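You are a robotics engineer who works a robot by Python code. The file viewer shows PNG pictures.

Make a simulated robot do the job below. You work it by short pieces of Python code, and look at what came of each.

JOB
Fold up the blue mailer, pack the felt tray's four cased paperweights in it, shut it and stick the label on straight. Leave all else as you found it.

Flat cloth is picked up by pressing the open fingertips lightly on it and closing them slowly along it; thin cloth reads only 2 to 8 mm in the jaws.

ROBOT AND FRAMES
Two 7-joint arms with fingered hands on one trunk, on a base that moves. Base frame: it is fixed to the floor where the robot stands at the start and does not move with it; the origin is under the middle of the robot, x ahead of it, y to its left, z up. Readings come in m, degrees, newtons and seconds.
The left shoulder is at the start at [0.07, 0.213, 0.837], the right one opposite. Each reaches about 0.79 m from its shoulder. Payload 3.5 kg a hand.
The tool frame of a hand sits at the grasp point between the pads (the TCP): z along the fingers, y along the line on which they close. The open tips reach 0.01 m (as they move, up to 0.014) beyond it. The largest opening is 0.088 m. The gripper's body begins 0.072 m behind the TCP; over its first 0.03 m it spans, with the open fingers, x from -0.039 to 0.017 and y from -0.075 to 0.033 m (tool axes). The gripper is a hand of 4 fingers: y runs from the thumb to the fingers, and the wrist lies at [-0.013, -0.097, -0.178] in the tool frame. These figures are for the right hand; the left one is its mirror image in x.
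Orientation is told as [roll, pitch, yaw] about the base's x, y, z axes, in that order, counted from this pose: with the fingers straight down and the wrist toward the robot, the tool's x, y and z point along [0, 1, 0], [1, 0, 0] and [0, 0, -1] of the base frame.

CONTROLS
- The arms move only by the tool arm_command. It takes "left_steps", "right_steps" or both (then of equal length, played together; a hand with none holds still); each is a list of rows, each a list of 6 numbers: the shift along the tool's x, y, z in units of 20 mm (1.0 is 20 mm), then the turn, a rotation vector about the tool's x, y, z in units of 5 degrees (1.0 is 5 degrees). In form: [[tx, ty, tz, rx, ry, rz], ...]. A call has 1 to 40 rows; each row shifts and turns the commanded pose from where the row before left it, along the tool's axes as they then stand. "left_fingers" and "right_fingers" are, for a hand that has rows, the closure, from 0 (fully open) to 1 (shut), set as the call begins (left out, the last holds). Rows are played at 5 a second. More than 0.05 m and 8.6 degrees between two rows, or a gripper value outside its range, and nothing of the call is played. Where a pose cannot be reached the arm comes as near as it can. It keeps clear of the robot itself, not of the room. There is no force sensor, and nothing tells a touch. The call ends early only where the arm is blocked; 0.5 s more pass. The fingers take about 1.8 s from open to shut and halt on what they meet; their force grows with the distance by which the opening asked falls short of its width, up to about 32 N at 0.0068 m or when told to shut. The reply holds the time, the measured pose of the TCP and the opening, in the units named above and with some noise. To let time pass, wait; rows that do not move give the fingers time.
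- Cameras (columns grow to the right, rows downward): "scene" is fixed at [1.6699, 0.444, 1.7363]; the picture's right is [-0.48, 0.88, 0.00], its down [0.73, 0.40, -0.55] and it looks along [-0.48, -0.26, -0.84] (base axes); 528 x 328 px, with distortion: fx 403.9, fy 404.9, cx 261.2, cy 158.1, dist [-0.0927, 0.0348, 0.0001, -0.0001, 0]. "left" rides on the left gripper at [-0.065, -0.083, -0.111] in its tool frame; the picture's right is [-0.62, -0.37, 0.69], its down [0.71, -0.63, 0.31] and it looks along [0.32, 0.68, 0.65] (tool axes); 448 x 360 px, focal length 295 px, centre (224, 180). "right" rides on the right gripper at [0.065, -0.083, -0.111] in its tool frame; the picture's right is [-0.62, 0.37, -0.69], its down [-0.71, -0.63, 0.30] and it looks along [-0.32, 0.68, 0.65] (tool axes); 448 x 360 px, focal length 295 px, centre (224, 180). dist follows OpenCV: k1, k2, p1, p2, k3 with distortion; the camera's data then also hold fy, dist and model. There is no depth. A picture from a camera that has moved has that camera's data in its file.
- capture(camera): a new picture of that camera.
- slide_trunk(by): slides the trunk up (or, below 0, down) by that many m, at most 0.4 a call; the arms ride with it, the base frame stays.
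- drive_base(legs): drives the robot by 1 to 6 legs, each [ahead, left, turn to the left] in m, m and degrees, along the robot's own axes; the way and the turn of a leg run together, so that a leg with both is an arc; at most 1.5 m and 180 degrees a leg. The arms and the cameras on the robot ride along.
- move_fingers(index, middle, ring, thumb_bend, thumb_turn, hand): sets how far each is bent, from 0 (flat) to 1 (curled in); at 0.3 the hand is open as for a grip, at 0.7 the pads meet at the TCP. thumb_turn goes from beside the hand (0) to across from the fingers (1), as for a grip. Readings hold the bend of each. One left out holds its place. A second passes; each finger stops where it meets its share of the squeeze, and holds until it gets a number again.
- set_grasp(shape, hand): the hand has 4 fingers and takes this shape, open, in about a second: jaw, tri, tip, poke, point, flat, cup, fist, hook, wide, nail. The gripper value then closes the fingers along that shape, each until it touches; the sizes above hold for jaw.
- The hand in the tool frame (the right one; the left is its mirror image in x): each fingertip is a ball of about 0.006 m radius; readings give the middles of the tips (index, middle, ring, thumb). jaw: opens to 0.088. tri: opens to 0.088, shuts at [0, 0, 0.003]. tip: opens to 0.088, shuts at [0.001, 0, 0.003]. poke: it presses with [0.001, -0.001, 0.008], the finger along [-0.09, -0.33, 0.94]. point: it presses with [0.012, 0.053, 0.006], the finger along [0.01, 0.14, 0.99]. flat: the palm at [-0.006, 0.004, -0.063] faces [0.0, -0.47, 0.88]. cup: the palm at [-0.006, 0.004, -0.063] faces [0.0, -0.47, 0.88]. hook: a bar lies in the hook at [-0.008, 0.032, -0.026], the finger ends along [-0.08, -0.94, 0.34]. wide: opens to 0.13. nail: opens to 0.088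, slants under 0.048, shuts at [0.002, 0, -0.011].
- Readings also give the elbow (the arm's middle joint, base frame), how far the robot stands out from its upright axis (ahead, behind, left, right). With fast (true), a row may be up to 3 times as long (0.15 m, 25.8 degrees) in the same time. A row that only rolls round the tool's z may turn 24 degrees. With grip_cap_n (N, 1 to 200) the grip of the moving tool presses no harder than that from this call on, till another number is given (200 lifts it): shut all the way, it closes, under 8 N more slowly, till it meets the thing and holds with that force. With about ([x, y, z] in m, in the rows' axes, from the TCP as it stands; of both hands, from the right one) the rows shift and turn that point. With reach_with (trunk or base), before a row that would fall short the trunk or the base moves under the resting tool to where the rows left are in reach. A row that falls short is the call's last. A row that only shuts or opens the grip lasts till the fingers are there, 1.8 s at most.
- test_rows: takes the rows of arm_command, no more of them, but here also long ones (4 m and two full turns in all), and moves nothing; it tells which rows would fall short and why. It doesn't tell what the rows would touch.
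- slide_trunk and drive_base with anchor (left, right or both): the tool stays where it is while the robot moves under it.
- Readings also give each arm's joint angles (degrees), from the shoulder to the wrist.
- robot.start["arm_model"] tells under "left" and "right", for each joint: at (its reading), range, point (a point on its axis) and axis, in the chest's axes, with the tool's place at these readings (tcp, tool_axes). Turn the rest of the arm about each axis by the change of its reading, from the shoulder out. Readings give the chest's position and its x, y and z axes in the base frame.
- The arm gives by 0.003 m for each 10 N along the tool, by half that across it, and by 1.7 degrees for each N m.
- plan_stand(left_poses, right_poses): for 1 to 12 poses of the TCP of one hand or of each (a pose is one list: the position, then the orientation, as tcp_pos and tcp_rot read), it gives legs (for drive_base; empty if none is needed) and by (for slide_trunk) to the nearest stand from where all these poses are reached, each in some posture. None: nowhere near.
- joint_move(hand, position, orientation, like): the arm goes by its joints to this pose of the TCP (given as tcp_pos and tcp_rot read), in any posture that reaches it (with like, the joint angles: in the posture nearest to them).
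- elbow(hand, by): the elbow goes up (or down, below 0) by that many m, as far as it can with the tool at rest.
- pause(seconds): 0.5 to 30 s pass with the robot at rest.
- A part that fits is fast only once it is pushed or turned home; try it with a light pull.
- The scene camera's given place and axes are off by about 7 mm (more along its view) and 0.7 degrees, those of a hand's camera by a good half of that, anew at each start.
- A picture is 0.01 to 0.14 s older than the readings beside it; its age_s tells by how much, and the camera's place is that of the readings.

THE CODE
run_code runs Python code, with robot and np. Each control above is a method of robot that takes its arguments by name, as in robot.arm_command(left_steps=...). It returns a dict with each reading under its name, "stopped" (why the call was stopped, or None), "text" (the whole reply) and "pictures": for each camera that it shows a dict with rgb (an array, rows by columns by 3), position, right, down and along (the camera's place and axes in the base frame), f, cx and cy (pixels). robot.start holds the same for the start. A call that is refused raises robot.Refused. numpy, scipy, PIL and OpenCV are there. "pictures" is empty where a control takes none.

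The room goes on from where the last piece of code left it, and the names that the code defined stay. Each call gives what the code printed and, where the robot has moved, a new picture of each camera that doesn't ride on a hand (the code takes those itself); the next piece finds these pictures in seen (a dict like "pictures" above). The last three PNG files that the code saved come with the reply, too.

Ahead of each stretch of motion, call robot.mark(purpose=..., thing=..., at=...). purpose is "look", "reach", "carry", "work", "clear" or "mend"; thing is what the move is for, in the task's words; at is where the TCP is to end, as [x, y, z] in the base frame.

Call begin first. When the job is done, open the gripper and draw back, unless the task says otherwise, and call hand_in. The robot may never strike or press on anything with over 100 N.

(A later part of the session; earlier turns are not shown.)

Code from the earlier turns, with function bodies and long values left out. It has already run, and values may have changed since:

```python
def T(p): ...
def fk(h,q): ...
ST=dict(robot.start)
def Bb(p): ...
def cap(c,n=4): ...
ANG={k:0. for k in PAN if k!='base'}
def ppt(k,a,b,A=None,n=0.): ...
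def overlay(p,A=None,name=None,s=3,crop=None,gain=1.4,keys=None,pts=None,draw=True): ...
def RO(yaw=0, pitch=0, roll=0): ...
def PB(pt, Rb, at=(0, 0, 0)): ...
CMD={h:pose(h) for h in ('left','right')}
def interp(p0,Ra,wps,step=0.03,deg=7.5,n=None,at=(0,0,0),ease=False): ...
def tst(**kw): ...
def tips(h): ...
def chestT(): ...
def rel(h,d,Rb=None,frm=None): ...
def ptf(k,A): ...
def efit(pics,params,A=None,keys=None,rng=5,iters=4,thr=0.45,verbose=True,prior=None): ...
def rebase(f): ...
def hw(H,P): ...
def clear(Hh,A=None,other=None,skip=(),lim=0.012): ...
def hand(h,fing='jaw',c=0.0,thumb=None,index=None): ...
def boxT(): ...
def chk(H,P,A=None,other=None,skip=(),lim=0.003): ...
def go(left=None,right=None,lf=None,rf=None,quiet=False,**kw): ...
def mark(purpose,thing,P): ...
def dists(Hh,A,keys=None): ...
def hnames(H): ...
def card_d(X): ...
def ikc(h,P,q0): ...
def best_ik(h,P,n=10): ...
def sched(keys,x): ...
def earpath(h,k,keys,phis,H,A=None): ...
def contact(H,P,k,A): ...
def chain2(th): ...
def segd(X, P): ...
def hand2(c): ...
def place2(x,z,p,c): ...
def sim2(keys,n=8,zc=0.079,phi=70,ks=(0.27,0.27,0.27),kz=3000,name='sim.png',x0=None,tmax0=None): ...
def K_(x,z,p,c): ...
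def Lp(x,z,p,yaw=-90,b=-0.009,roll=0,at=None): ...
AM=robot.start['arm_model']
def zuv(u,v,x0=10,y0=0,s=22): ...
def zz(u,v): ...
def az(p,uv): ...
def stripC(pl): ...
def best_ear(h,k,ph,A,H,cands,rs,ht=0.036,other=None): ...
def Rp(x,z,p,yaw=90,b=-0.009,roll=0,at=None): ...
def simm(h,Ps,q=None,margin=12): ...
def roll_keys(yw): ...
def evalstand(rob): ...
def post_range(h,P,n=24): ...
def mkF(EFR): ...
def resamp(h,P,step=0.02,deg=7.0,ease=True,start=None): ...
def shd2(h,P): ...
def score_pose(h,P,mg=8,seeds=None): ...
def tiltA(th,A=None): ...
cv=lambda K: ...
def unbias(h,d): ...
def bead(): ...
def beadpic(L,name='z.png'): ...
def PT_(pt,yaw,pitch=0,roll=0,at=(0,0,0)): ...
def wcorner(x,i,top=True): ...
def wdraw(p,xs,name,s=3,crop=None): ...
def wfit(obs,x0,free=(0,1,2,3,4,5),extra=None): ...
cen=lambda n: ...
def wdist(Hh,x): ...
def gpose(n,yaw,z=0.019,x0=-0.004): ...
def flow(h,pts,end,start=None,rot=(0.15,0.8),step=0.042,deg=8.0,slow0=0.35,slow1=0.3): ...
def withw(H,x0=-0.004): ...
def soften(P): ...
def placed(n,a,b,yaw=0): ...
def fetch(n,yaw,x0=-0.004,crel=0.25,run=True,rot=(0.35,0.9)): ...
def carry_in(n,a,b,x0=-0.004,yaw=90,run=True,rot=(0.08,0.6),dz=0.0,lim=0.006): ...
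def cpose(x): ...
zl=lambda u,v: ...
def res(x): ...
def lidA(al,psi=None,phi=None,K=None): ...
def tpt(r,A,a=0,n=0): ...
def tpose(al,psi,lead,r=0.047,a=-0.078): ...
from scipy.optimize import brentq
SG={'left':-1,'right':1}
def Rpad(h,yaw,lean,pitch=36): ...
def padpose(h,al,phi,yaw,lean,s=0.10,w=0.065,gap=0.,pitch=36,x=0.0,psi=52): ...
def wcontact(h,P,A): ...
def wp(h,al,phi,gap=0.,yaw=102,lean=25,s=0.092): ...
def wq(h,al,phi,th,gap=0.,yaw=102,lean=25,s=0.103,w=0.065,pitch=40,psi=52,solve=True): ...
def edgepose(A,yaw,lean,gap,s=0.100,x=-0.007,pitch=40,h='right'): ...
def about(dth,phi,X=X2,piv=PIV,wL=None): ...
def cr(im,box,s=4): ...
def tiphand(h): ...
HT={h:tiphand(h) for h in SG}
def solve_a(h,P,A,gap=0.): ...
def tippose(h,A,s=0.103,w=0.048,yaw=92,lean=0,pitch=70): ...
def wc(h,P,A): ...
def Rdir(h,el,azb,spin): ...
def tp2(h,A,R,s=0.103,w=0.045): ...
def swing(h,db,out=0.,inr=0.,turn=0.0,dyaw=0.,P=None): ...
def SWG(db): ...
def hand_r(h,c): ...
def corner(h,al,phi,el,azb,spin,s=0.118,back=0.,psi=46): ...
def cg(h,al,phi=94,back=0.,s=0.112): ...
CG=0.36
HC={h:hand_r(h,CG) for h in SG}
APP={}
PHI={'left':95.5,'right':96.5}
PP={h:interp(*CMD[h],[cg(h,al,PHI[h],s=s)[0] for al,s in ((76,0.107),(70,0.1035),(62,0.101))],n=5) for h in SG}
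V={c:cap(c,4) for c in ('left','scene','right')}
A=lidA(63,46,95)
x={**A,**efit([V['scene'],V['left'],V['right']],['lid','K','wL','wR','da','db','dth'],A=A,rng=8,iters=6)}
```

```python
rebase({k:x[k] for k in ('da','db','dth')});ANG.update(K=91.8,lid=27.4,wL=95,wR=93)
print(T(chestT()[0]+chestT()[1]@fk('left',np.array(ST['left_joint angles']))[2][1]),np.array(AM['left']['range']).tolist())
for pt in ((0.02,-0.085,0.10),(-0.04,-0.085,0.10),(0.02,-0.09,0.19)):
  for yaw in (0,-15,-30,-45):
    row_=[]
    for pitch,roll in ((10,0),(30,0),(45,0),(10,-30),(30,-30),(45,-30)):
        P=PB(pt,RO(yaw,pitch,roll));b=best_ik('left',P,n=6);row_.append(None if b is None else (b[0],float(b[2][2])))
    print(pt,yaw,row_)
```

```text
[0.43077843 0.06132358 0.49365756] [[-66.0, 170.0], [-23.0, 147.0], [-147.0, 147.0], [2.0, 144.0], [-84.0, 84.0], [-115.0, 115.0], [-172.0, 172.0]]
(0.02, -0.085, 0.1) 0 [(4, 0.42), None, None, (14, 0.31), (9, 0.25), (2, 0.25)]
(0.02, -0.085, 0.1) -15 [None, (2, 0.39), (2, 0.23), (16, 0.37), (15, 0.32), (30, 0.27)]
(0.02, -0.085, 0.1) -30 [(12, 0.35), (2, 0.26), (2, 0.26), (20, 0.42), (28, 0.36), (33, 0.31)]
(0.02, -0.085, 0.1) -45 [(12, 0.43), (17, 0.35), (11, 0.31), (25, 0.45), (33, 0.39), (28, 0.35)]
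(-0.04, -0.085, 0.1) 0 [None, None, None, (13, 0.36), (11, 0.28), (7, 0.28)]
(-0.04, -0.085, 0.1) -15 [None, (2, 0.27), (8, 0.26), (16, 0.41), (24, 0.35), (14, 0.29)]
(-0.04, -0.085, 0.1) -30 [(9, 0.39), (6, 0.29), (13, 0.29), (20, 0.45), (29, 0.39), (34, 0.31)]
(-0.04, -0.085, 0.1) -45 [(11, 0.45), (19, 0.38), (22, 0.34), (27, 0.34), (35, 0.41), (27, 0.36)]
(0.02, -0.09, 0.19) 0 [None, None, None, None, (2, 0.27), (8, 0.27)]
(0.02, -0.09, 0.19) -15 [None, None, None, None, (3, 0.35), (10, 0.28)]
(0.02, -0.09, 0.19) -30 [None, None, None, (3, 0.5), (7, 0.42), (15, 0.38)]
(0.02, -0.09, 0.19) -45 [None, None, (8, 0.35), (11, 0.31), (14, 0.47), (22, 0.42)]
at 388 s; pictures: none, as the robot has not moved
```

```python
HC={h:hand_r(h,0.40) for h in SG}
def lidpress(h,al,el,azb,spin,s,a,psi=90,back=0.,H=None):
    A={**ANG,**lidA(al,psi,88)};R=Rdir(h,el,azb,spin);H=H or HC[h];Rl,tl=ptf('lid',A)
    ft=np.array([H[k][-1,:3] for k in ('index','middle','ring')])@R.T;nl=-Rl[:,2];i=np.argmin(ft@nl)
    M=np.array([nl,Rl[:,1],[1,0,0]]);b=np.array([nl@tl+0.0062+back-nl@ft[i],Rl[:,1]@tl+0.151+s-Rl[:,1]@ft[0],a-ft[0][0]])
    return PB(np.linalg.solve(M,b),R),A,(ft@nl-(ft@nl).min()).round(4)
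for al,el,azb,sp,s_,a_ in ((36,22,10,40,0.108,0.082),(28,25,12,35,0.112,0.083),(20,28,14,28,0.116,0.083),(10,32,16,20,0.12,0.083),(0,35,18,14,0.124,0.083),(0,40,18,10,0.124,0.08)):
    P,A,d=lidpress('right',al,el,azb,sp,s_,a_);o=simm('right',resamp('right',[P],step=0.015))
    print(al,Bb(P[0]).round(3),d,'thumb',hw(HC['right'],P)['thumb'][-1].round(3),clear(hw(HC['right'],P),A,lim=0.006),'card',round(o[-1][2],3),round(card_d(T(P[0]+P[1]@[0.071,-0.094,-0.123]))[0],3),o[-1][1].round(0))
def tuckpose(al,psi,R,r=0.047,a=0.02,gap=0.,H=None):
    H=H or HT['left'];A={**ANG,**lidA(al,psi,88)};Rt,tt=ptf('tuck',A);n=-Rt[:,2];E=ppt('tuck',a,0.3005+r,A,0);at=[0.009,0.007,0.003]
    f=lambda d: dists(hw(H,PB(E+n*d,R,at)),A,['tuck'])['tuck'].min()-gap
    d=0.05
    while f(d)>0 and d>-0.03: d-=0.001
    P=PB(E+n*brentq(f,d,d+0.001),R,at);Hh=hw(H,P);dd=dists(Hh,A,['tuck'])['tuck'];i=dd.argmin();q=(np.vstack(list(Hh.values()))[i,:3]-tt)@Rt
    per={k:round(float(dists({k:Hh[k]},A,['tuck'])['tuck'].min())*1e3,1) for k in ('index','middle','ring','thumb')}
    return P,A,'%s r %.3f %s'%(hnames(Hh)[i],q[1]-0.3005,per)
for o_ in ((-30,35,-30),(-20,40,-30),(-40,35,-25),(-25,30,-45),(-15,35,-45)):
    print(o_)
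    for al,psi in ((36,46),(36,80),(36,110),(22,110)):
        P,A,tx=tuckpose(al,psi,RO(*o_));b=best_ik('left',P,n=6);print('  ',al,psi,Bb(P[0]).round(3),tx,clear(hw(HT['left'],P),A,skip=('tuck',),lim=0.02),b and b[0])
```

```text
36 [ 0.11  -0.018  0.131] [0.0002 0.     0.0038] thumb [ 0.134 -0.034  0.115  0.006] {'index-lid': 0.2, 'middle-lid': -0.0, 'ring-lid': 3.8} card 0.056 0.057 [ 83.  49.  29. 106. -34. -24. -87.]
28 [ 0.112 -0.027  0.122] [0.0008 0.     0.0033] thumb [ 0.138 -0.039  0.105  0.006] {'index-lid': 0.8, 'middle-lid': -0.0, 'ring-lid': 3.3} card 0.057 0.056 [ 85.  47.  27. 107. -33. -24. -93.]
20 [ 0.113 -0.034  0.11 ] [0.0011 0.     0.0032] thumb [ 0.14  -0.042  0.093  0.006] {'index-lid': 1.1, 'middle-lid': -0.0, 'ring-lid': 3.2, 'cam-card': 5.5} card 0.059 0.059 [  86.   45.   25.  107.  -32.  -23. -101.]
10 [ 0.113 -0.04   0.094] [0.0016 0.     0.0028] thumb [ 0.141 -0.042  0.076  0.006] {'index-lid': 1.6, 'middle-lid': 0.0, 'ring-lid': 2.8, 'cam-card': 3.6} card 0.061 0.066 [  86.   41.   22.  106.  -32.  -22. -109.]
0 [ 0.113 -0.043  0.075] [0.0027 0.     0.0017] thumb [ 0.142 -0.041  0.058  0.006] {'index-lid': 2.7, 'middle-lid': 0.0, 'ring-lid': 1.7, 'cam-card': 5.4} card 0.064 0.077 [  85.   37.   21.  104.  -32.  -21. -115.]
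0 [ 0.111 -0.041  0.077] [0.0018 0.     0.0028] thumb [ 0.14  -0.037  0.062  0.006] {'index-lid': 1.8, 'middle-lid': -0.0, 'ring-lid': 2.8} card 0.066 0.075 [  89.   35.   19.  108.  -28.  -16. -119.]
(-30, 35, -30)
   36 46 [ 0.021 -0.107  0.17 ] ring r 0.039 {'index': 12.8, 'middle': 5.0, 'ring': 0.0, 'thumb': 3.8} {} 12
   36 80 [ 0.021 -0.104  0.145] ring r 0.043 {'index': 19.6, 'middle': 8.8, 'ring': 0.0, 'thumb': 18.3} {} 18
   36 110 [ 0.021 -0.09   0.126] ring r 0.018 {'index': 20.0, 'middle': 9.3, 'ring': -0.0, 'thumb': 26.0} {'middle-lid': 15.8, 'ring-lid': 8.2, 'palm-lid': 14.1} 24
   22 110 [ 0.021 -0.103  0.088] ring r 0.021 {'index': 18.5, 'middle': 8.9, 'ring': 0.0, 'thumb': 34.2} {'middle-F': 10.9, 'ring-F': 1.8, 'middle-lid': 14.0, 'ring-lid': 6.5, 'palm-lid': 8.7} 30
(-20, 40, -30)
   36 46 [ 0.023 -0.107  0.169] ring r 0.040 {'index': 11.7, 'middle': 4.5, 'ring': 0.0, 'thumb': 1.6} {} 11
   36 80 [ 0.023 -0.103  0.143] ring r 0.044 {'index': 17.2, 'middle': 7.4, 'ring': 0.0, 'thumb': 15.8} {} 14
   36 110 [ 0.023 -0.087  0.124] ring r 0.048 {'index': 17.2, 'middle': 7.9, 'ring': 0.0, 'thumb': 22.8} {'middle-lid': 18.4, 'ring-lid': 13.4} 14
   22 110 [ 0.023 -0.097  0.087] ring r 0.021 {'index': 15.7, 'middle': 7.1, 'ring': 0.0, 'thumb': 27.6} {'index-F': 15.8, 'middle-F': 5.9, 'ring-F': 0.4, 'thumb-F': 18.9, 'index-lid': 19.2, 'middle-lid': 14.3, 'ring-lid': 9.7, 'palm-lid': 15.3} 31
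(-40, 35, -25)
   36 46 [ 0.019 -0.107  0.169] ring r 0.037 {'index': 11.4, 'middle': 4.3, 'ring': -0.0, 'thumb': 2.5} {} 13
   36 80 [ 0.019 -0.105  0.145] ring r 0.041 {'index': 20.1, 'middle': 9.1, 'ring': -0.0, 'thumb': 17.8} {'ring-lid': 19.8} 18
   36 110 [ 0.019 -0.09   0.126] ring r 0.016 {'index': 22.0, 'middle': 10.4, 'ring': -0.0, 'thumb': 26.3} {'middle-lid': 16.0, 'ring-lid': 6.3, 'palm-lid': 13.0} 24
   22 110 [ 0.019 -0.105  0.087] ring r 0.019 {'index': 21.0, 'middle': 10.3, 'ring': -0.0, 'thumb': 35.1} {'middle-F': 12.1, 'ring-F': 2.5, 'middle-lid': 14.2, 'ring-lid': 4.7, 'palm-lid': 7.2} 31
(-25, 30, -45)
   36 46 [ 0.019 -0.107  0.175] ring r 0.040 {'index': 18.3, 'middle': 8.2, 'ring': -0.0, 'thumb': 9.7} {} 16
   36 80 [ 0.019 -0.105  0.149] ring r 0.046 {'index': 22.8, 'middle': 10.9, 'ring': -0.0, 'thumb': 22.4} {'ring-lid': 16.1} 22
   36 110 [ 0.019 -0.096  0.13 ] ring r 0.023 {'index': 20.4, 'middle': 9.9, 'ring': 0.0, 'thumb': 34.0} {'middle-lid': 15.9, 'ring-lid': 8.0, 'palm-lid': 7.3} 27
   22 110 [ 0.019 -0.108  0.09 ] ring r 0.028 {'index': 17.5, 'middle': 8.8, 'ring': 0.0, 'thumb': 40.1} {'middle-F': 15.8, 'ring-F': 5.3, 'index-lid': 19.3, 'middle-lid': 11.9, 'ring-lid': 3.7, 'palm-lid': 3.1} 29
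(-15, 35, -45)
   36 46 [ 0.021 -0.108  0.174] ring r 0.041 {'index': 17.2, 'middle': 7.6, 'ring': 0.0, 'thumb': 7.4} {} 16
   36 80 [ 0.021 -0.105  0.147] ring r 0.046 {'index': 21.1, 'middle': 9.8, 'ring': -0.0, 'thumb': 20.3} {} 21
   36 110 [ 0.021 -0.09   0.127] ring r 0.024 {'index': 18.5, 'middle': 8.5, 'ring': -0.0, 'thumb': 27.4} {'middle-lid': 17.4, 'ring-lid': 13.1, 'palm-lid': 15.1} 27
   22 110 [ 0.021 -0.102  0.089] ring r 0.027 {'index': 15.7, 'middle': 7.4, 'ring': 0.0, 'thumb': 33.8} {'middle-F': 10.2, 'ring-F': 0.7, 'index-lid': 19.3, 'middle-lid': 15.1, 'ring-lid': 10.7, 'palm-lid': 10.8, 'wrist-disp': 16.6} 19
at 388 s; pictures: none, as the robot has not moved
```

```python
CT=0.15;HO=hand_r('left',CT)
def thumbpose(al,psi,R,r=0.05,a=0.0,gap=0.):
    A={**ANG,**lidA(al,psi,88)};Rt,tt=ptf('tuck',A);n=-Rt[:,2];E=ppt('tuck',a,0.3005+r,A,0)
    return PB(E+n*(0.00125+0.0062+gap),R,HO['thumb'][-1,:3]),A
for o_ in ((-25,45,-30),(-15,45,-30),(-30,50,-20),(-20,55,-25),(-35,45,-15)):
    R=RO(*o_);print(o_,(R.T@[0,1,0]).round(2))
    for al,psi in ((36,46),(36,80),(36,110),(27,110),(21,108)):
        P,A=thumbpose(al,psi,R);b=best_ik('left',P,n=6);RHh=hw(HC['right'],lidpress('right',al,25,12,35,0.112,0.083)[0])
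        print('  ',al,psi,Bb(P[0]).round(3),clear(hw(HO,P),A,other=RHh,lim=0.015),b and b[0])
```

```text
(-25, 45, -30) [0.69 0.64 0.34]
   36 46 [ 0.012 -0.07   0.195] {'thumb-tuck': -0.0} 15
   36 80 [ 0.012 -0.061  0.166] {'thumb-tuck': -0.0} 20
   36 110 [ 0.012 -0.041  0.15 ] {'palm-lid': 11.3, 'thumb-tuck': -0.3, 'palm-tuck': 11.2} 26
   27 110 [ 0.012 -0.046  0.127] {'thenar-lid': 10.8, 'palm-lid': 5.7, 'thumb-tuck': -0.4, 'thenar-tuck': 9.8, 'palm-tuck': 6.0} 31
   21 108 [ 0.012 -0.049  0.112] {'thumb-F': 3.1, 'thenar-lid': 7.5, 'palm-lid': 3.7, 'wrist-lid': 13.3, 'thumb-tuck': -0.5, 'thenar-tuck': 6.3, 'palm-tuck': 3.9, 'wrist-tuck': 12.2} 34
(-15, 45, -30) [0.57 0.68 0.46]
   36 46 [ 0.007 -0.069  0.195] {'thumb-tuck': -0.0} 11
   36 80 [ 0.007 -0.059  0.166] {'thumb-tuck': -0.0} 16
   36 110 [ 0.007 -0.039  0.15 ] {'thumb-tuck': -0.1} 15
   27 110 [ 0.007 -0.044  0.127] {'palm-lid': 9.9, 'thumb-tuck': -0.3, 'palm-tuck': 10.3} 21
   21 108 [ 0.007 -0.047  0.112] {'thumb-F': 3.4, 'thenar-lid': 14.5, 'palm-lid': 8.0, 'thumb-tuck': -0.3, 'thenar-tuck': 13.4, 'palm-tuck': 8.4} 31
(-30, 50, -20) [0.7  0.56 0.45]
   36 46 [ 0.013 -0.074  0.197] {'thumb-tuck': -0.0} 12
   36 80 [ 0.013 -0.065  0.169] {'thumb-tuck': -0.0} 18
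   36 110 [ 0.013 -0.045  0.152] {'thumb-tuck': -0.2} 19
   27 110 [ 0.013 -0.049  0.13 ] {'thumb-tuck': -0.3} 29
   21 108 [ 0.013 -0.052  0.115] {'thumb-F': 3.4, 'palm-lid': 12.7, 'thumb-tuck': -0.3, 'thenar-tuck': 15.0, 'palm-tuck': 13.0} 33
(-20, 55, -25) [0.64 0.54 0.55]
   36 46 [ 0.008 -0.075  0.199] {'thumb-tuck': -0.0} 11
   36 80 [ 0.008 -0.066  0.171] {'thumb-tuck': -0.0} 11
   36 110 [ 0.008 -0.046  0.155] {'thumb-tuck': -0.1} 12
   27 110 [ 0.008 -0.05   0.132] {'thumb-tuck': -0.1} 34
   21 108 [ 0.008 -0.053  0.117] {'thumb-F': 3.1, 'palm-lid': 13.2, 'thumb-tuck': -0.2, 'palm-tuck': 13.3, 'wrist-disp': 14.7} 25
(-35, 45, -15) [0.7  0.58 0.41]
   36 46 [ 0.017 -0.073  0.195] {'thumb-tuck': -0.0} 11
   36 80 [ 0.017 -0.064  0.167] {'thumb-tuck': -0.0} 14
   36 110 [ 0.017 -0.044  0.15 ] {'thumb-tuck': -0.2} 16
   27 110 [ 0.017 -0.048  0.127] {'thumb-tuck': -0.3} 15
   21 108 [ 0.017 -0.051  0.112] {'thumb-F': 3.9, 'thenar-lid': 13.7, 'thumb-tuck': -0.4, 'thenar-tuck': 12.8} 21
at 388 s; pictures: none, as the robot has not moved
```

```python
HC={h:hand_r(h,0.38) for h in SG};PHI={'left':94,'right':95}
PP={h:interp(*CMD[h],[cg(h,al,PHI[h],s=s)[0] for al,s in ((55,0.101),(48,0.102),(42,0.103))],n=5) for h in SG}
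for h in SG: print(h,clear(hw(HC[h],PP[h][-1]),lidA(42,46,94),lim=0.012))
print(round(simm('right',PP['right'])[-1][2],3))
go(left=PP['left'],right=PP['right'])
V={c:cap(c,4) for c in ('left','scene','right')}
A=lidA(42,46,94);x={**A,**efit([V['scene'],V['left'],V['right']],['lid','K','tuck','wL','wR','da','db','dth'],A=A,rng=8,iters=6)}
for c,p in V.items(): overlay(p,x,name=c+'.png',s=5 if c=='scene' else 3,crop=(120,40,400,280) if c=='scene' else None)
```

```text
left {'index-lid': -0.0, 'middle-lid': 1.8, 'ring-lid': 7.0, 'thumb-wL': -0.0}
right {'index-lid': -0.0, 'middle-lid': 0.4, 'ring-lid': 4.6, 'thumb-wR': -0.6}
0.065
left tcp [-0.0883 -0.0096  0.1329] err mm [ 1.7 -0.7 -0.2] deg [ 0.  -0.2 -0.2] gap 0.05 bend [0.48, 0.49, 0.53, 0.46, 1.0] 
   tips [[-63.5, -0.2, 150.0], [-67.0, 11.5, 140.7], [-73.9, 21.1, 134.6], [-110.1, -25.3, 113.4]] q [79.6, 41.0, 31.4, 83.7, -44.3, -47.2, -75.8] elbow [-0.36 -0.14  0.42]
right tcp [ 0.0876 -0.0069  0.1341] err mm [-0.   2.  -1.6] deg [-0.2 -0.2 -0.1] gap 0.0528 bend [0.45, 0.47, 0.52, 0.46, 1.0] 
   tips [[58.7, 3.7, 148.8], [63.0, 14.8, 140.1], [71.4, 23.8, 131.0], [112.8, -23.7, 117.2]] q [80.0, 46.8, 34.3, 103.8, -33.5, -23.8, -81.5] elbow [ 0.45 -0.03  0.43]
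t 389.2 chest z 1.2706
{'lid': (45.5, 0.2), 'K': (91.5, 0.1), 'tuck': (43.3, 0.1), 'wL': (90.8, 0.4), 'wR': (88.0, 0.3), 'da': (0.3, 0.2), 'db': (-3.7, 0.1), 'dth': (0.5, 0.1)} n [327, 162, 180] med 0.51
at 389 s; pictures: scene, left.png, scene.png, right.png
```

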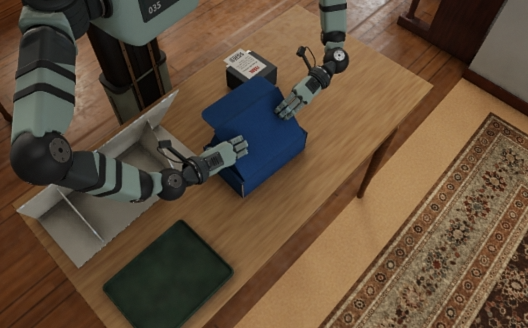

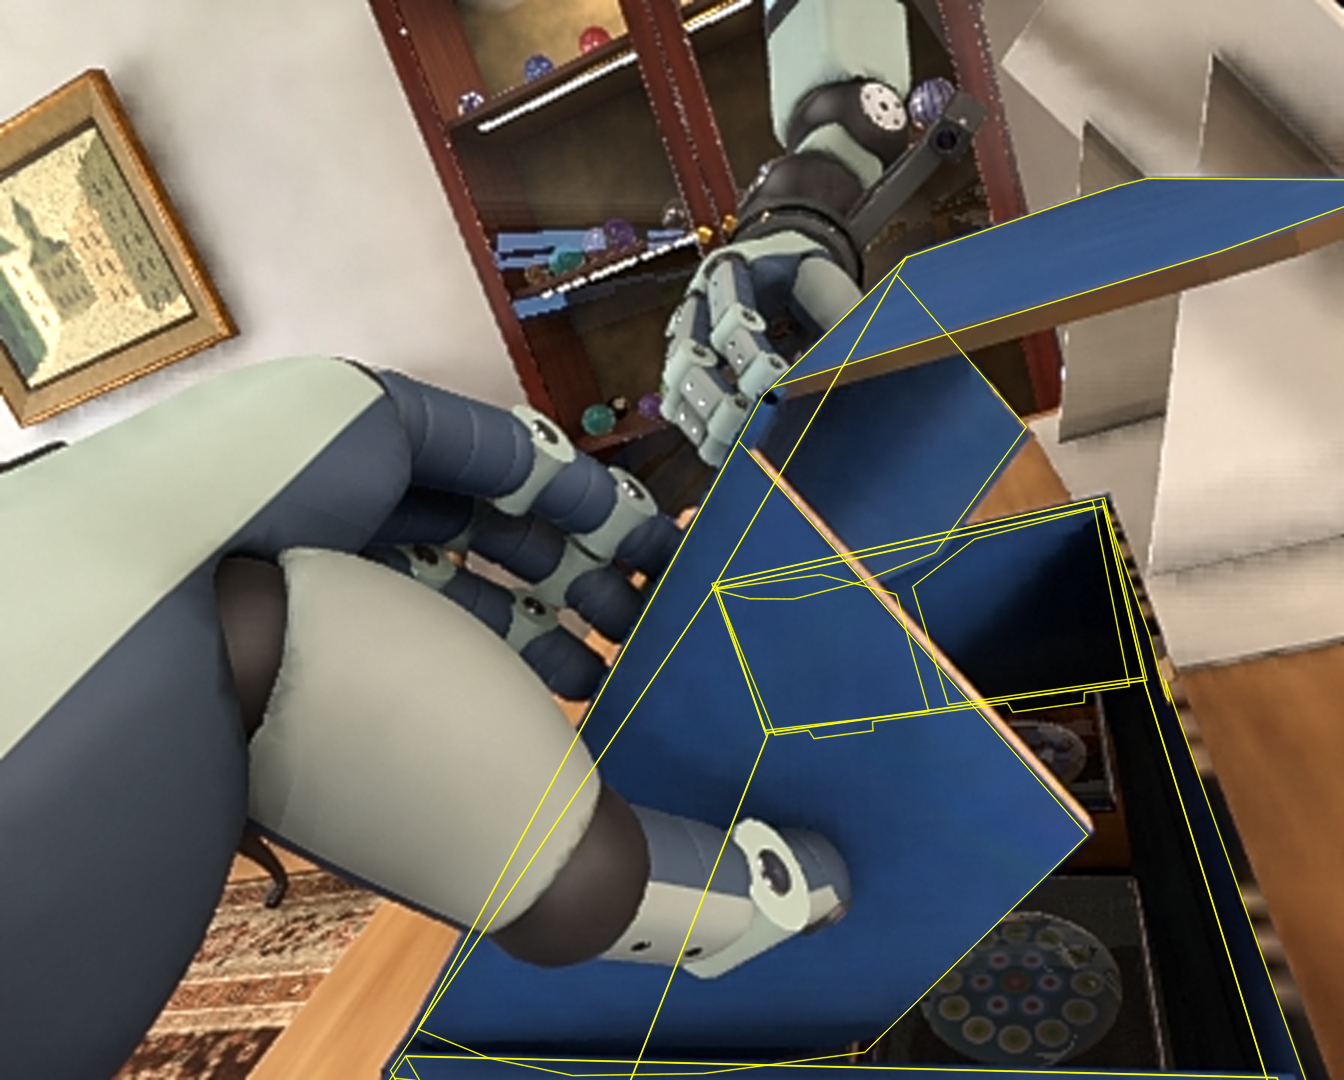

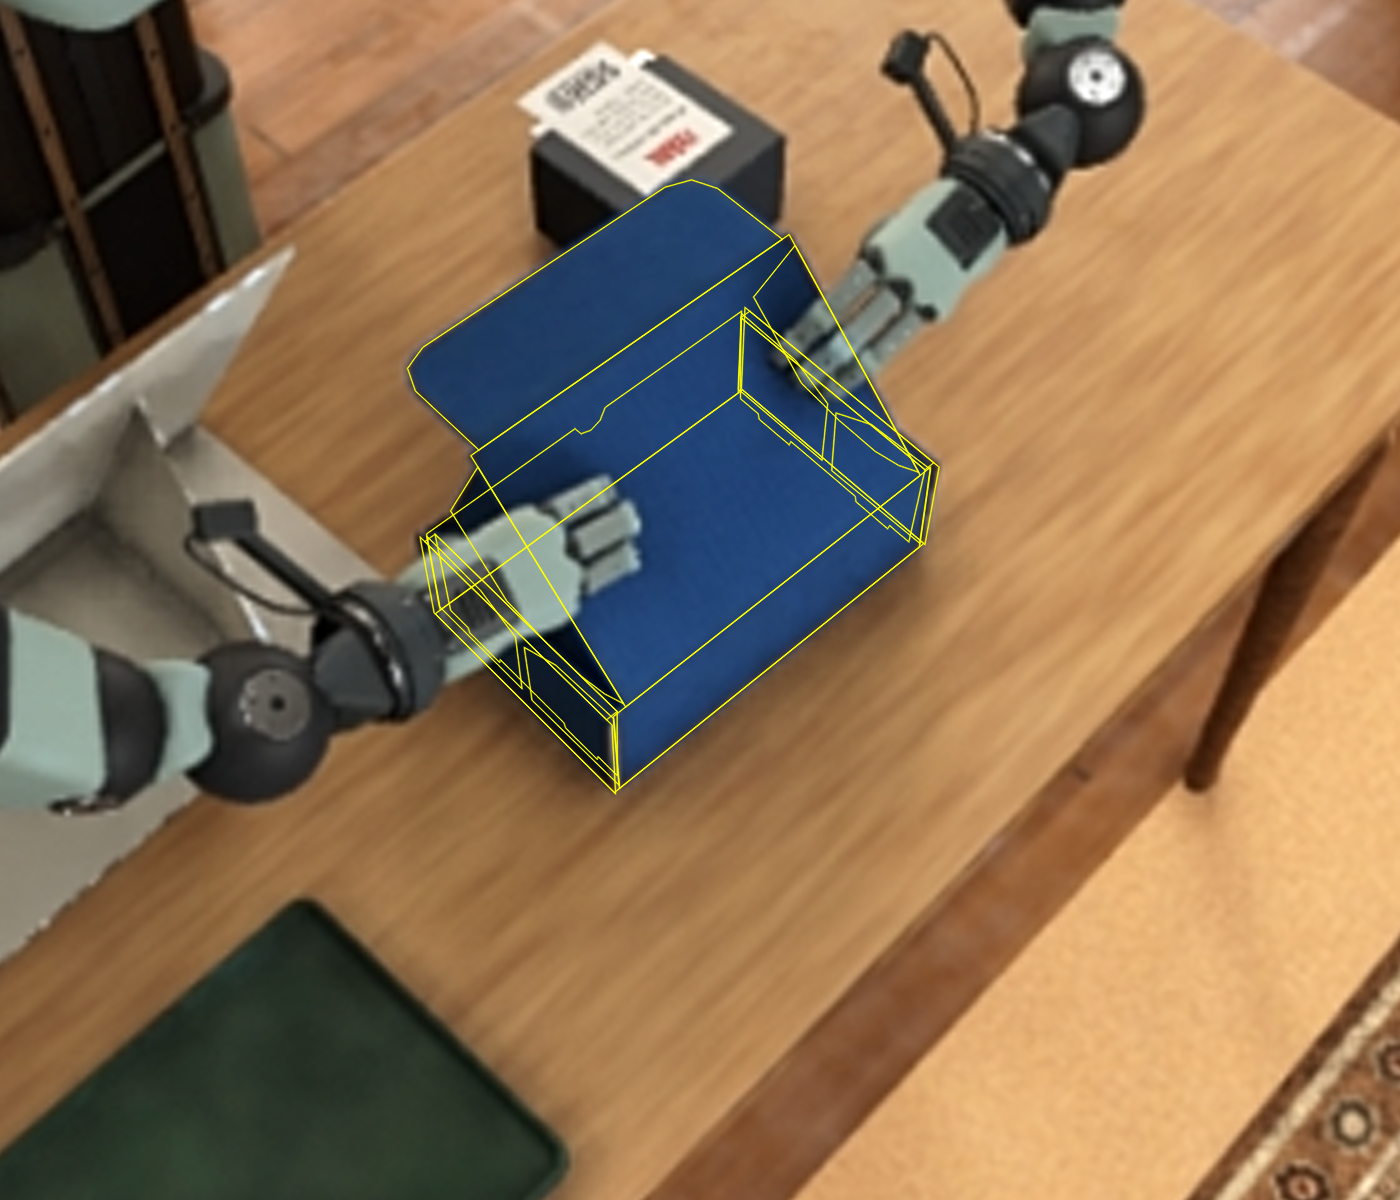

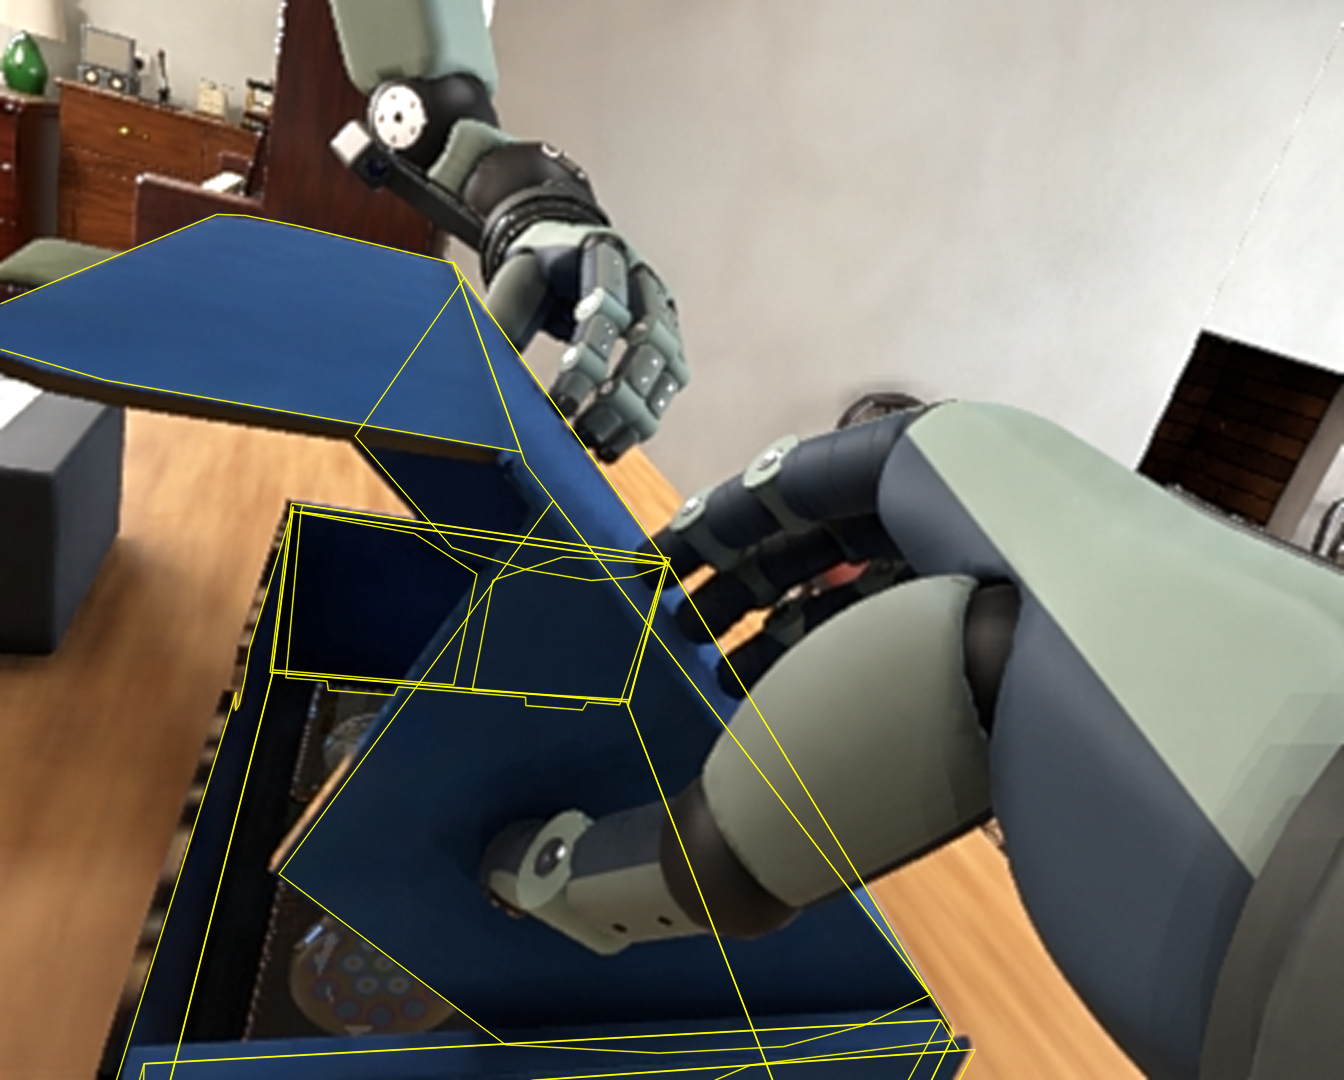

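```python
rebase({k:x[k] for k in ('da','db','dth')});ANG.update(K=91.5,lid=45.5,wL=89,wR=88,tuck=43.3);print(boxT())
for h in SG:
    Rl,tl=ptf('lid',ANG);q=(tips(h)-tl)@Rl;print(h,'s',(q[:,1]-0.151).round(3),'n',q[:,2].round(4),Bb(CMD[h][0]).round(4))
HC={h:hand_r(h,0.40) for h in SG}
R1=lidpress('right',37,22,10,40,0.099,0.079,back=0.001)[0];L1=lidpress('left',37,20,0,35,0.099,-0.079,back=0.001)[0]
Pr=interp(*CMD['right'],[R1],n=3);Pl=interp(*CMD['left'],[L1],n=3)
RT_=RO(-24,50,-24);AT=0.012
T1=thumbpose(37,43,RT_,r=0.053,a=AT,gap=0.010)[0];t1=Bb(T1[0]);l1=Bb(L1[0]);print(l1,t1)
PL=flow('left',[l1+[-0.012,-0.006,0.035],[-0.10,-0.045,0.213],[-0.035,-0.068,0.226]],T1,start=L1,rot=(0.1,0.9),step=0.035,slow0=0.5)
A=lidA(37,43,88);F=resamp('left',PL,step=0.003,ease=False,start=L1);RHh=hw(HC['right'],R1)
print(len(PL),chk(HO,F[3:],A,other=RHh,lim=0.012),chk(HC['left'],F[3:15],A,lim=0.008))
SQ=[(37,43,0.053),(37,58,0.052),(37,75,0.051),(36.5,92,0.050),(36,104,0.049),(35,111,0.049),(30,111,0.049),(25,110,0.048),(21,107,0.047)]
TP=[thumbpose(al,ps,RT_,r=r_,a=AT)[0] for al,ps,r_ in SQ]
if tst(left=Pl+PL+resamp('left',TP,start=T1,step=0.012),right=Pr):
    mark('reach','tuck flap of the mailer',T1)
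    go(left=Pl,right=Pr,quiet=True)
    go(left=PL,lf=CT)
    V={c:cap(c,4) for c in ('left','scene','right')}
    x={**A,**efit([V['scene'],V['left'],V['right']],['lid','K','tuck','da','db','dth'],A=A,rng=8,iters=6)}
    for c,p in V.items(): overlay(p,x,name=c+'.png',s=5 if c=='scene' else 3,crop=(120,40,400,280) if c=='scene' else None)
    print(ST['left_fingertips'])
```

```text
(np.float64(0.5992), np.float64(0.3734), np.float64(-3.9))
left s [0.101 0.087 0.075 0.095] n [-0.005  -0.0061 -0.0083  0.0386] [-0.0904 -0.0044  0.1331]
right s [0.099 0.085 0.072 0.098] n [-0.006  -0.0072 -0.0066  0.0362] [ 0.0873 -0.0061  0.1357]
[-0.10515358 -0.01180861  0.12619757] [ 0.02236553 -0.07504113  0.21232324]
10 {'thumb-tuck': (10.0, 73)} {}
every row is in reach
left tcp [ 0.0229 -0.0751  0.2135] err mm [ 0.6 -0.1  1.2] deg [-0.  -0.1 -0.2] gap 0.0746 bend [0.36, 0.36, 0.36, 0.36, 0.98] 
   tips [[40.2, -51.8, 246.5], [29.8, -42.1, 242.6], [18.2, -33.6, 240.5], [12.8, -99.6, 178.4]] q [53.9, 43.7, 36.8, 133.8, -71.9, 2.9, -142.6] elbow [-0.36 -0.19  0.34]
right tcp [ 0.107 -0.009  0.127] err mm [-0.3  0.1 -1.2] deg [-0.3 -0.1 -0.2] gap 0.0551 bend [0.45, 0.44, 0.45, 0.45, 0.99] 
   tips [[77.7, 0.7, 142.5], [80.2, 12.7, 133.8], [84.5, 24.7, 129.1], [133.7, -25.0, 110.0]] q [81.5, 48.3, 31.4, 103.7, -33.3, -25.6, -85.6] elbow [ 0.45 -0.03  0.44]
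t 392.9 chest z 1.2708
{'lid': (50.6, 0.2), 'K': (90.2, 0.1), 'tuck': (43.0, 0.1), 'da': (0.1, 0.1), 'db': (-2.6, 0.2), 'dth': (-0.1, 0.1)} n [359, 61, 205] med 0.58
[[-0.0054, 0.0435, 0.003], [0.0093, 0.0435, 0.003], [0.0236, 0.0438, 0.0006], [0.0002, -0.0439, 0.0024]]
at 393 s; pictures: scene, left.png, scene.png, right.png
```

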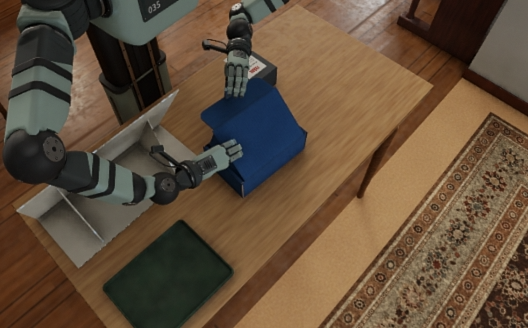

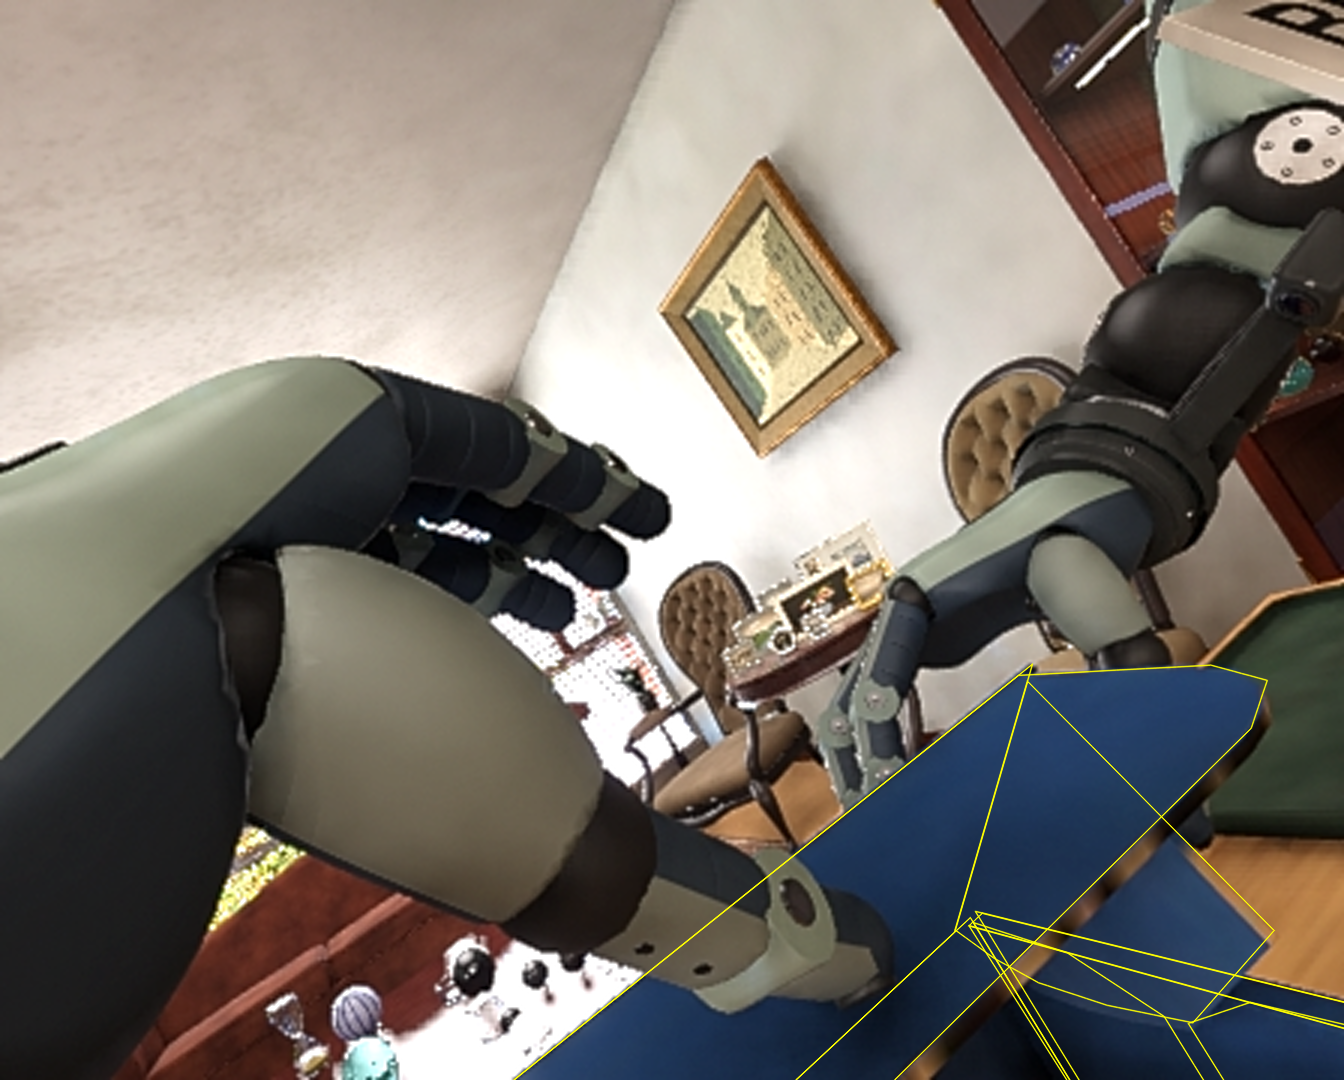

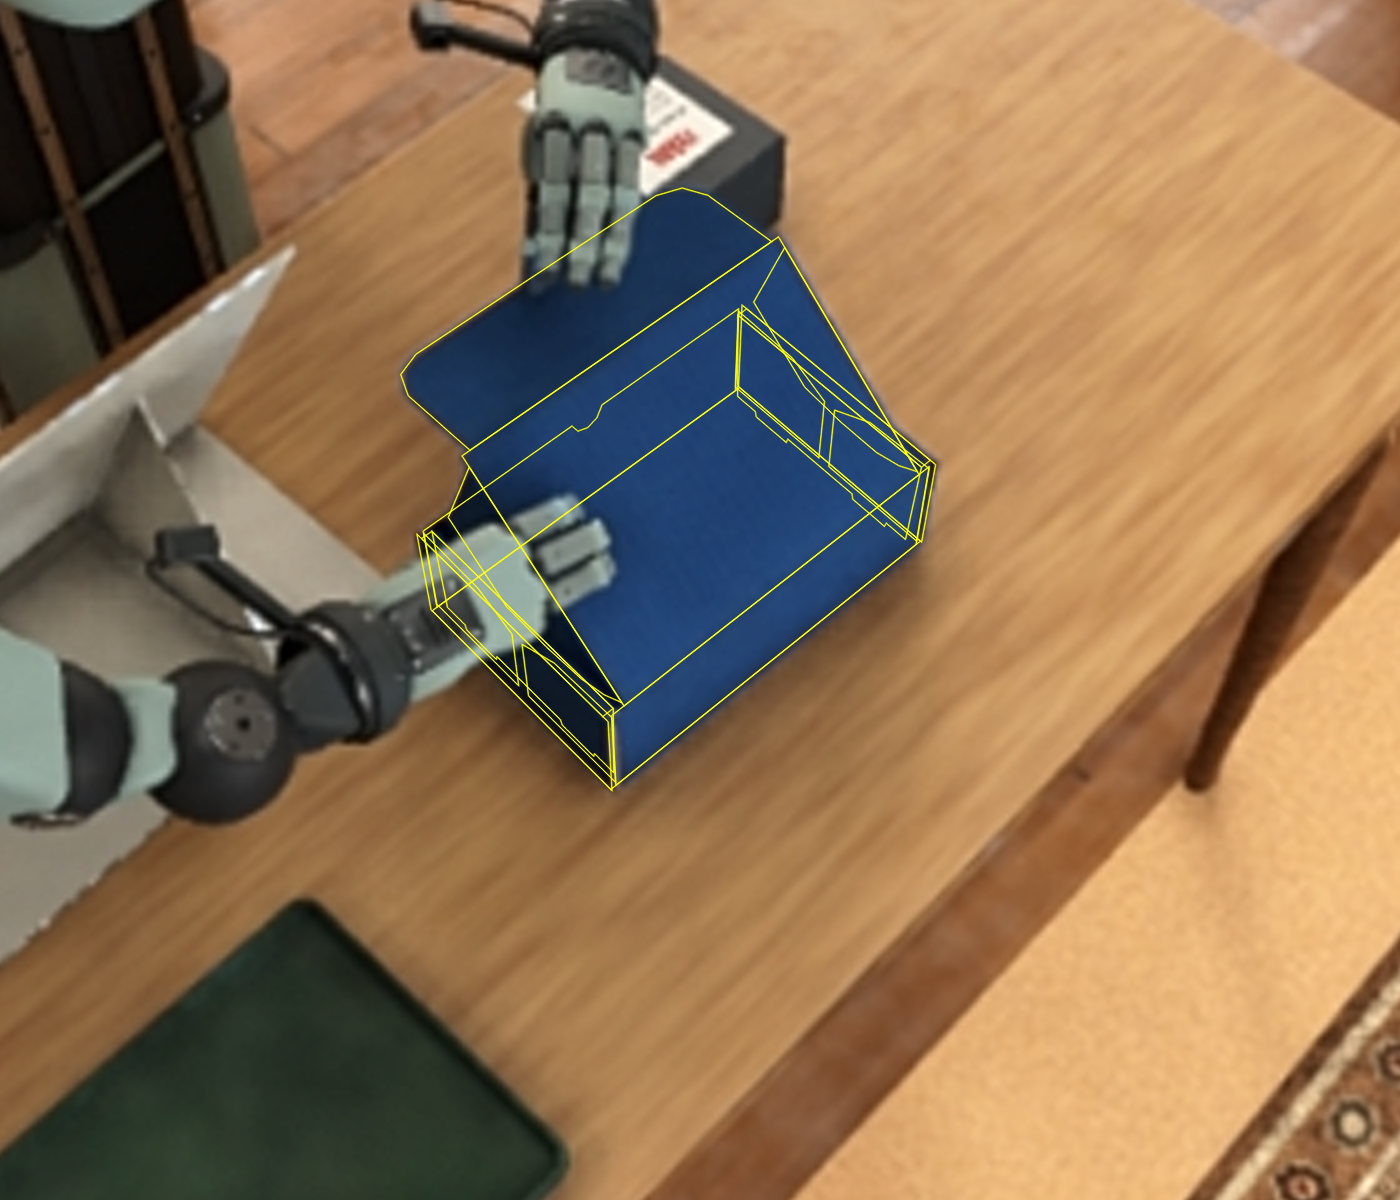

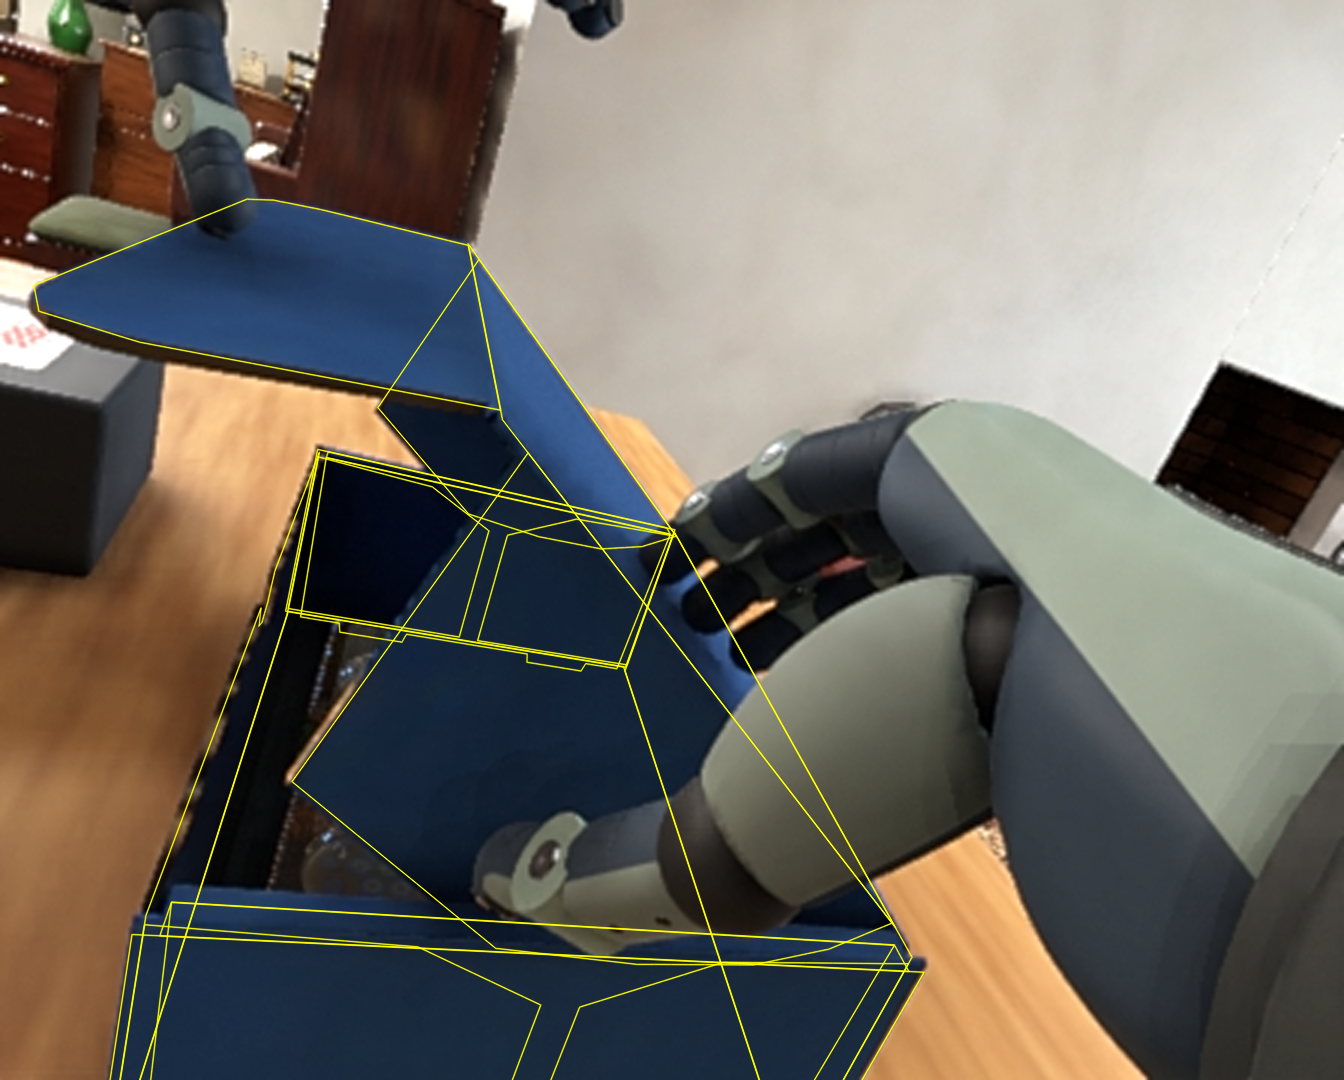

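```python
rebase({k:x[k] for k in ('da','db','dth')});ANG.update(K=90.2,lid=50.6,tuck=43)
HC['right']=hand_r('right',0.36)
SQ=[(39,43,0.053),(38,58,0.052),(37,75,0.051),(36,92,0.050),(35.5,104,0.049),(35,111,0.049)]
TP=[thumbpose(al,ps,RT_,r=r_,a=AT)[0] for al,ps,r_ in SQ]
Pl=resamp('left',TP[:5],step=0.011,ease=False);n=len(Pl);print(n)
R2=lidpress('right',35,23,10,39,0.099,0.079)[0];Pr=interp(*CMD['right'],[R2],n=n)
mark('work','tuck flap of the mailer',TP[-1])
go(left=Pl,right=Pr)
V={c:cap(c,4) for c in ('left','scene','right')}
A=lidA(35.5,102,88);x={**A,**efit([V['scene'],V['left'],V['right']],['lid','K','tuck','da','db','dth'],A=A,rng=8,iters=6)}
for c,p in V.items(): overlay(p,x,name=c+'.png',s=5 if c=='scene' else 3,crop=(120,40,400,280) if c=='scene' else None)
print(ST['left_fingertips'])
```

```text
7
left tcp [ 0.0232 -0.0488  0.1551] err mm [ 0.9 -2.8  0.6] deg [-0.1 -0.  -0. ] gap 0.0755 bend [0.36, 0.36, 0.36, 0.35, 0.98] 
   tips [[40.4, -25.3, 188.0], [30.0, -15.7, 184.2], [18.4, -7.3, 182.0], [14.8, -74.4, 118.5]] q [50.3, 39.1, 41.0, 116.9, -70.9, 1.7, -130.3] elbow [-0.34 -0.18  0.32]
right tcp [ 0.11   -0.0093  0.1231] err mm [ 1.1  1.2 -1.1] deg [-0.2 -0.  -0.1] gap 0.0568 bend [0.44, 0.44, 0.45, 0.45, 0.99] 
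   tips [[80.4, -0.2, 138.4], [81.4, 12.3, 130.6], [87.1, 24.2, 125.6], [137.0, -24.7, 106.1]] q [81.4, 48.0, 30.6, 104.0, -33.3, -24.9, -87.5] elbow [ 0.45 -0.03  0.44]
t 394.8 chest z 1.2728
{'lid': (55.9, 0.4), 'K': (93.3, 0.3), 'tuck': (86.7, 0.4), 'da': (-2.2, 0.2), 'db': (15.0, 0.2), 'dth': (0.7, 0.1)} n [418, 54, 123] med 0.51
[[-0.0054, 0.0435, 0.003], [0.0093, 0.0435, 0.003], [0.0236, 0.0438, 0.0006], [-0.0012, -0.0453, 0.0039]]
at 395 s; pictures: scene, left.png, scene.png, right.png
```

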